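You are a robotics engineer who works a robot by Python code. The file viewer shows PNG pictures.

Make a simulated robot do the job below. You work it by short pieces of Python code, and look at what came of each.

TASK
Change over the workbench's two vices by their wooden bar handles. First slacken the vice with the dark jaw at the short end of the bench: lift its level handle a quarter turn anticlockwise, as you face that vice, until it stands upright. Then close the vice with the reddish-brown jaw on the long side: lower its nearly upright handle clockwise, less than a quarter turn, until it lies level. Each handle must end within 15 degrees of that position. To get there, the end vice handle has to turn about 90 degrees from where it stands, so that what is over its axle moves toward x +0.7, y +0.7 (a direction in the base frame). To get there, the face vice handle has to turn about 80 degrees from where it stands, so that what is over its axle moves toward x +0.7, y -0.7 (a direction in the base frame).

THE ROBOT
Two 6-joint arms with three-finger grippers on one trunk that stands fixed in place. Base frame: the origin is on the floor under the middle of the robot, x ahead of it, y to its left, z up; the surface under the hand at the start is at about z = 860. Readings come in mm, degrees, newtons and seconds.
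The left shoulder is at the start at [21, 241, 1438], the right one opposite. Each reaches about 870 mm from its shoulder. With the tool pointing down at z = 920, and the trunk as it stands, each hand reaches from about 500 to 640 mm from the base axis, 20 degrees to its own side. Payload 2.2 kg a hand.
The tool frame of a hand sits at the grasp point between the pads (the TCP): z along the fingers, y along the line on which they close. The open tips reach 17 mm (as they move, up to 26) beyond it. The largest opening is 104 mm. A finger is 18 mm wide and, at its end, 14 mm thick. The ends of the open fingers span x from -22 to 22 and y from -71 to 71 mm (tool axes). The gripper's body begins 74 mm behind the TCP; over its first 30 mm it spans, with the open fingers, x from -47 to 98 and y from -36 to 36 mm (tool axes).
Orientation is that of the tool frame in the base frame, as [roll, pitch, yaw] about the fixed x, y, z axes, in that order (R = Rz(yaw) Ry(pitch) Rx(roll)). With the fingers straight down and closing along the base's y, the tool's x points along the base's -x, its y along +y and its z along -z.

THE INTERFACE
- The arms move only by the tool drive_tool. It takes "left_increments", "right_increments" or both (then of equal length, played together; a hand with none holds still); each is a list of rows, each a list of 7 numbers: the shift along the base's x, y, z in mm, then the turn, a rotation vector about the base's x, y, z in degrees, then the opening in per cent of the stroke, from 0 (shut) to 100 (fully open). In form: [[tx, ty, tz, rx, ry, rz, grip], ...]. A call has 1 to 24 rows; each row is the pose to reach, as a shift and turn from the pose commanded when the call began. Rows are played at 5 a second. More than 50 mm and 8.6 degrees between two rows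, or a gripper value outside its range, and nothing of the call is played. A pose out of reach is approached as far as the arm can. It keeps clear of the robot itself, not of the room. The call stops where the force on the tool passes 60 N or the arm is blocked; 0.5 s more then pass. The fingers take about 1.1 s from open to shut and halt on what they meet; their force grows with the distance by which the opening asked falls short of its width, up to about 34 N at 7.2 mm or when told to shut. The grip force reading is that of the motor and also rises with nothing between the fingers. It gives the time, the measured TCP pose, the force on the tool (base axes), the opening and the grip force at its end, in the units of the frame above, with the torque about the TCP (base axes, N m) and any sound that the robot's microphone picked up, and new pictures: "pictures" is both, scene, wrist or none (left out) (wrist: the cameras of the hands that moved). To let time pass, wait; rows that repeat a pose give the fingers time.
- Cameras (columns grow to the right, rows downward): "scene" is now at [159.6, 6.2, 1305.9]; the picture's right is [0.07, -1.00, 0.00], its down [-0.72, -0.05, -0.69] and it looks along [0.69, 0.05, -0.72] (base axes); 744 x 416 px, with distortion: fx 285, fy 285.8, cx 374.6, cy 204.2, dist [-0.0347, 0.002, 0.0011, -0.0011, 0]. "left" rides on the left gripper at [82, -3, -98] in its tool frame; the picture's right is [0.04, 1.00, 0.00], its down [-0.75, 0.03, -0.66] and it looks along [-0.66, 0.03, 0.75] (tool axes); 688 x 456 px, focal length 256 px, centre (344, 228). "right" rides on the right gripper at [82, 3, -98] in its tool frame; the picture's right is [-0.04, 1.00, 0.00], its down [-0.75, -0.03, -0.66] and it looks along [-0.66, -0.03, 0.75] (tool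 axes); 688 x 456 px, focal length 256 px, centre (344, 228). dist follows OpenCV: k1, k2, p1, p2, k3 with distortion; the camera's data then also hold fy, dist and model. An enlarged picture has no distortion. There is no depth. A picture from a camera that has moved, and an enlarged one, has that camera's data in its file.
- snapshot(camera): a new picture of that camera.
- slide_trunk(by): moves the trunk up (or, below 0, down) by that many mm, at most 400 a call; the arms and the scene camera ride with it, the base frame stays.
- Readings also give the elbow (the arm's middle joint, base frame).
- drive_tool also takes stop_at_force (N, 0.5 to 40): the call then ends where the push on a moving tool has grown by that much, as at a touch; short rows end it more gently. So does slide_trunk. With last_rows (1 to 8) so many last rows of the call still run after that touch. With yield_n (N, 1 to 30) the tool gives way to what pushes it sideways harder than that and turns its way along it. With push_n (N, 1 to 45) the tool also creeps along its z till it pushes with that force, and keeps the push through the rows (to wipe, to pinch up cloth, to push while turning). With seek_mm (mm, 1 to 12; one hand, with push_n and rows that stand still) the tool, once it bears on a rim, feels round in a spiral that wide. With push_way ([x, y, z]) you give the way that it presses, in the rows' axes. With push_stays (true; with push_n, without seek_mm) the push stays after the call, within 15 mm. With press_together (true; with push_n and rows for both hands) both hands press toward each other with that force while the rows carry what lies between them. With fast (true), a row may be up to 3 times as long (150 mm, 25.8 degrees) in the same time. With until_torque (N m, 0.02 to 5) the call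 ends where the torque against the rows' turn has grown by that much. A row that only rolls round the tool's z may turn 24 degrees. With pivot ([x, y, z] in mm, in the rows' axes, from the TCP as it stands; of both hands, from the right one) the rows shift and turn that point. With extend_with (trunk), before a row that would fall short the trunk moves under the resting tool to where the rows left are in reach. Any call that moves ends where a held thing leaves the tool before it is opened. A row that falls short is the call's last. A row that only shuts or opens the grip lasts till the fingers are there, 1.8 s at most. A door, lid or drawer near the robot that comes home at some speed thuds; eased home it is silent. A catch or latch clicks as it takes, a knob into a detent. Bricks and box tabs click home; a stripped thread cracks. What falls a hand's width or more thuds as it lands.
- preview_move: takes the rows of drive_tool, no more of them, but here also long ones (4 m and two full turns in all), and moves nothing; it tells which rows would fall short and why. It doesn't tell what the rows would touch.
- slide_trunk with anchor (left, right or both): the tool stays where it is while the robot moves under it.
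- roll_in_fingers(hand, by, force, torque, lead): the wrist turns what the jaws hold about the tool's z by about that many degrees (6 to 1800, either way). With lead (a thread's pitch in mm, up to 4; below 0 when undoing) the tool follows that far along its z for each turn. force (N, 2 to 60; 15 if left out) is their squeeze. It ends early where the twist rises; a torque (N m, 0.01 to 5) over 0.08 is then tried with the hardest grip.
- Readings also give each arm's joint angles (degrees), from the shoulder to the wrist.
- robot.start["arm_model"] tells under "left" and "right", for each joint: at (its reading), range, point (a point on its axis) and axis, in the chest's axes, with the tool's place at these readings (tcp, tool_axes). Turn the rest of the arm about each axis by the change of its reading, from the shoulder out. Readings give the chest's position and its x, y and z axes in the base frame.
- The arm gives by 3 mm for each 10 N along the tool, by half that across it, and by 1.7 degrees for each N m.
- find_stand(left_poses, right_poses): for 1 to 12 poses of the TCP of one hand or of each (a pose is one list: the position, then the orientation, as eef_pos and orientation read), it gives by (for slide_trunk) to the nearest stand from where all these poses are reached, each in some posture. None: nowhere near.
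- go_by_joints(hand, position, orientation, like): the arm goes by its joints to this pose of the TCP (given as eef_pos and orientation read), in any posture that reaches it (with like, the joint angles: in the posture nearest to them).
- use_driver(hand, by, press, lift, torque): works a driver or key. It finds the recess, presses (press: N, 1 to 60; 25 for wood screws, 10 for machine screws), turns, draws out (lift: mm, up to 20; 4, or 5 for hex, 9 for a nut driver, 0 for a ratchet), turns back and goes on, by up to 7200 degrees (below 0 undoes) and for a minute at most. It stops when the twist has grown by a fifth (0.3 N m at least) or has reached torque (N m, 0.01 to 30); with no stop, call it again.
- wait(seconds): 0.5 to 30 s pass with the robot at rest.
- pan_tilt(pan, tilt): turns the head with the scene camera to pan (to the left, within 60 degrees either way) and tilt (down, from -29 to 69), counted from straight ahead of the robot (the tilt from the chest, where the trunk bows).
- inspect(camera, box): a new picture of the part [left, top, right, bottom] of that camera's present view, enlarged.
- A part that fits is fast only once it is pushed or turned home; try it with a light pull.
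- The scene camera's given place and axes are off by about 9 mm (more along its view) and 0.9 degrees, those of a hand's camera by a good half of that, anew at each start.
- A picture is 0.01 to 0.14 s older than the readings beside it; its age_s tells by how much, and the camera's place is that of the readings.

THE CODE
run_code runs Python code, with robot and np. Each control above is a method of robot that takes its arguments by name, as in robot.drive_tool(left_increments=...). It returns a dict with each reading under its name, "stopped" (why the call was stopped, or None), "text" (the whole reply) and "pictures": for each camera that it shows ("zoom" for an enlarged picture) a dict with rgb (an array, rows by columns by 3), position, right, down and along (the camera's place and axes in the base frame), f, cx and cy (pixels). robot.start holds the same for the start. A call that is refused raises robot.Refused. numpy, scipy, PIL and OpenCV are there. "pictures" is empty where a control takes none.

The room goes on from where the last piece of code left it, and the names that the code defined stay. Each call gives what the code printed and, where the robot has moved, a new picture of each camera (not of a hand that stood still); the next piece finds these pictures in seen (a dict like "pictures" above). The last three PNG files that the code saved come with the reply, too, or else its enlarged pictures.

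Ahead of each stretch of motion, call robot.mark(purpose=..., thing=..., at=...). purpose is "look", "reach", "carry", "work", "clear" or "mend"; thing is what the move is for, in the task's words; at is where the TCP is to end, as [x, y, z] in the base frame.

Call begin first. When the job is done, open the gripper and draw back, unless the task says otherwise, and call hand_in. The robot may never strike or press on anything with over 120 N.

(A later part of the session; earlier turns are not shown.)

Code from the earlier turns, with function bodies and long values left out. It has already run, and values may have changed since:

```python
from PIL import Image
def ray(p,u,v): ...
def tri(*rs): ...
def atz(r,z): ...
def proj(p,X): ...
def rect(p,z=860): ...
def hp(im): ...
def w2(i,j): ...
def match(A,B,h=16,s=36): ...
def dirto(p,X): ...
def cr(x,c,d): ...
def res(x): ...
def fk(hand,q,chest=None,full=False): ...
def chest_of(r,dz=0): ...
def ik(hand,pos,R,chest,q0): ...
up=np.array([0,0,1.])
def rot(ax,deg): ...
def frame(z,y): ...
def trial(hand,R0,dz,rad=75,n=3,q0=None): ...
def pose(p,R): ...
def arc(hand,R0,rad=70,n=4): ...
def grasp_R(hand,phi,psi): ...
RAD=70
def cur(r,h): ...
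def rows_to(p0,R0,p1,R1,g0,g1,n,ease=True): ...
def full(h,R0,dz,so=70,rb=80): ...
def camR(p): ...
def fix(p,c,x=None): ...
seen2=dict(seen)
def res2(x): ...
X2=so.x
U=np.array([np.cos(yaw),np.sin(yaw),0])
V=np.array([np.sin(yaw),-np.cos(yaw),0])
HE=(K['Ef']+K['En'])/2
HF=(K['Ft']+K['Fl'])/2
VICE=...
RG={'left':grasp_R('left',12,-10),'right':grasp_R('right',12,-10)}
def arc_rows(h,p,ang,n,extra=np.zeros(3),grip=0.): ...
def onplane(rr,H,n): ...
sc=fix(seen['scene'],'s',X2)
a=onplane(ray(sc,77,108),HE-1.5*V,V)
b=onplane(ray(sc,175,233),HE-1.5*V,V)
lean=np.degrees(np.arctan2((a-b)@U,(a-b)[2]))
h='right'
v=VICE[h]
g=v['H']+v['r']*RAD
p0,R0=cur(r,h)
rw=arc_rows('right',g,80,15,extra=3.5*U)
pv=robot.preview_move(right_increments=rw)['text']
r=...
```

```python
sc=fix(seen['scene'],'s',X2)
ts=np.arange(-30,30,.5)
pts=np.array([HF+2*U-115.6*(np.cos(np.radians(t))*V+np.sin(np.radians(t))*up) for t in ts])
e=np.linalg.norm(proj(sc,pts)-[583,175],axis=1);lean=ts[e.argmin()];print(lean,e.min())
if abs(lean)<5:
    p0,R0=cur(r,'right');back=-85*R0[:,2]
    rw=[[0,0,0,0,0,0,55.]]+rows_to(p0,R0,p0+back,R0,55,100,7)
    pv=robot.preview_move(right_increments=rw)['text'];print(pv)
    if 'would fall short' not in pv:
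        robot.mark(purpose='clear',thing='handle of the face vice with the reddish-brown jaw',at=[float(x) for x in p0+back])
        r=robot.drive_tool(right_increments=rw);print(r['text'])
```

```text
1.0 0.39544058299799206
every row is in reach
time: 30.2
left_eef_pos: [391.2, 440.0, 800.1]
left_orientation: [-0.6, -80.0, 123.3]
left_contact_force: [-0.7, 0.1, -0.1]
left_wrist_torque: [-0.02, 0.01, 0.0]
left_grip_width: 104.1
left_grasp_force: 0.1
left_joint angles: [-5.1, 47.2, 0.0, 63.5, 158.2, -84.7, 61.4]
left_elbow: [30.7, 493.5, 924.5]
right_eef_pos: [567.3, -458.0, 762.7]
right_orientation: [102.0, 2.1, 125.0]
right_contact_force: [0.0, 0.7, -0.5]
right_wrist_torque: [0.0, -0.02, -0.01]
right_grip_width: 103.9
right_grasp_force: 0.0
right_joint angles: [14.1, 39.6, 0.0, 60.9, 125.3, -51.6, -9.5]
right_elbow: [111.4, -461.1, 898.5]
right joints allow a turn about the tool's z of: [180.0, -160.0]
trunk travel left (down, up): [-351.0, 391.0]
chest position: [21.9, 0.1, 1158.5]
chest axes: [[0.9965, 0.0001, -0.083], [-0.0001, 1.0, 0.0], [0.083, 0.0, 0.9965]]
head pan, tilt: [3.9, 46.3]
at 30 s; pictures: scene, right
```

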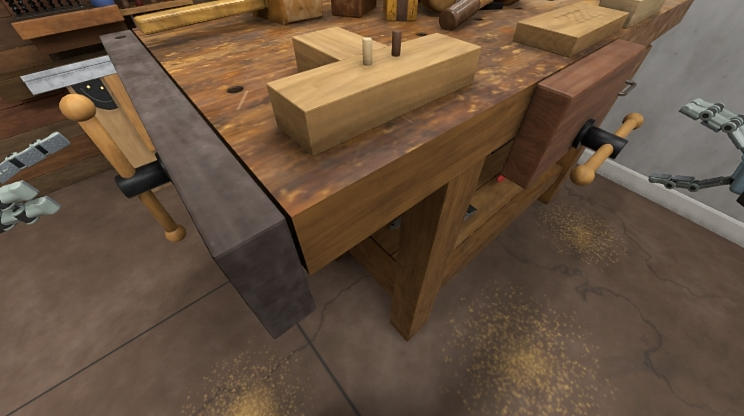

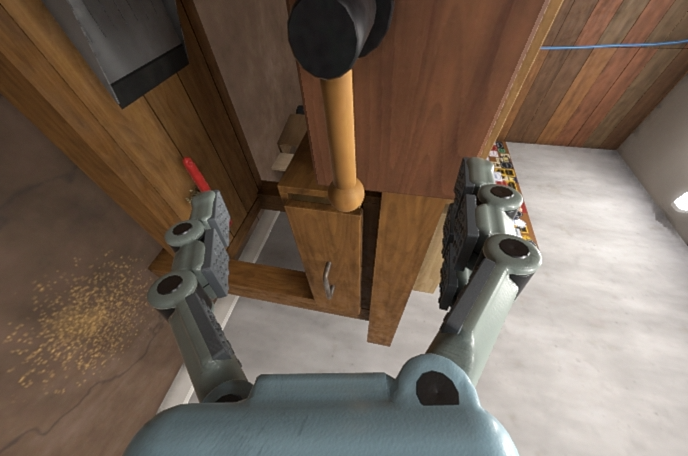

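```python
sc=fix(seen['scene'],'s',X2)
a=onplane(ray(sc,77,108),HE-1.5*V,V);b=onplane(ray(sc,175,233),HE-1.5*V,V)
print('end: off upright',np.degrees(np.arctan2((a-b)@U,(a-b)[2])))
a=onplane(ray(sc,633,121),HF+1.5*U,U);b=onplane(ray(sc,583,175),HF+1.5*U,U)
print('face: off level',np.degrees(np.arctan2((a-b)[2],(a-b)@V)),np.linalg.norm(a-b))
Image.fromarray(np.vstack([seen2['scene']['rgb'],seen['scene']['rgb']])).save('cmp.png')
```

```text
end: off upright 2.027603836127177
face: off level 4.771770933725564 206.44218652204648
at 30 s; pictures: cmp.png
```

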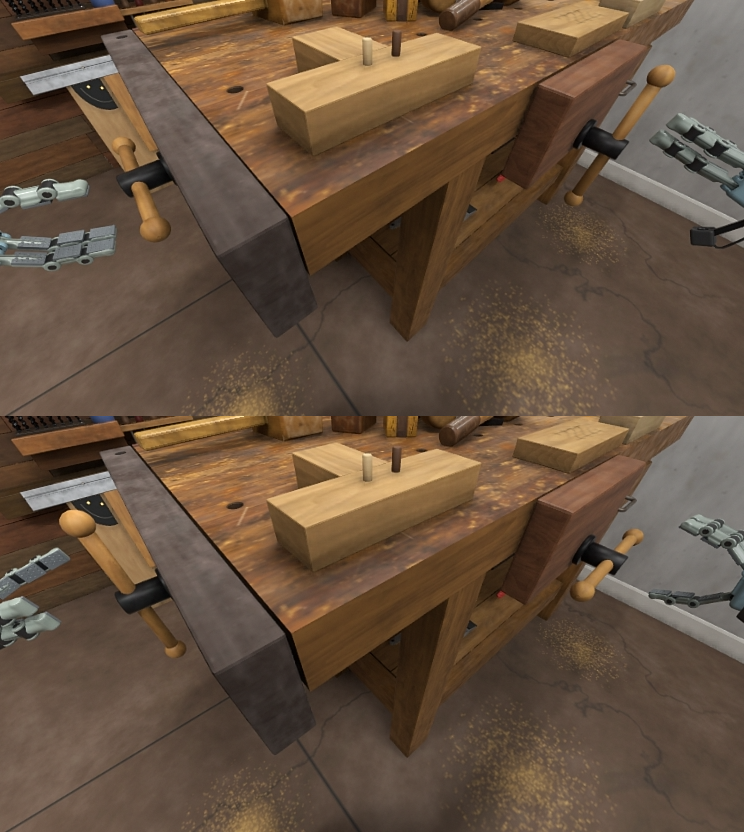

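Request:
hand_in()

```text
Handed in.
```

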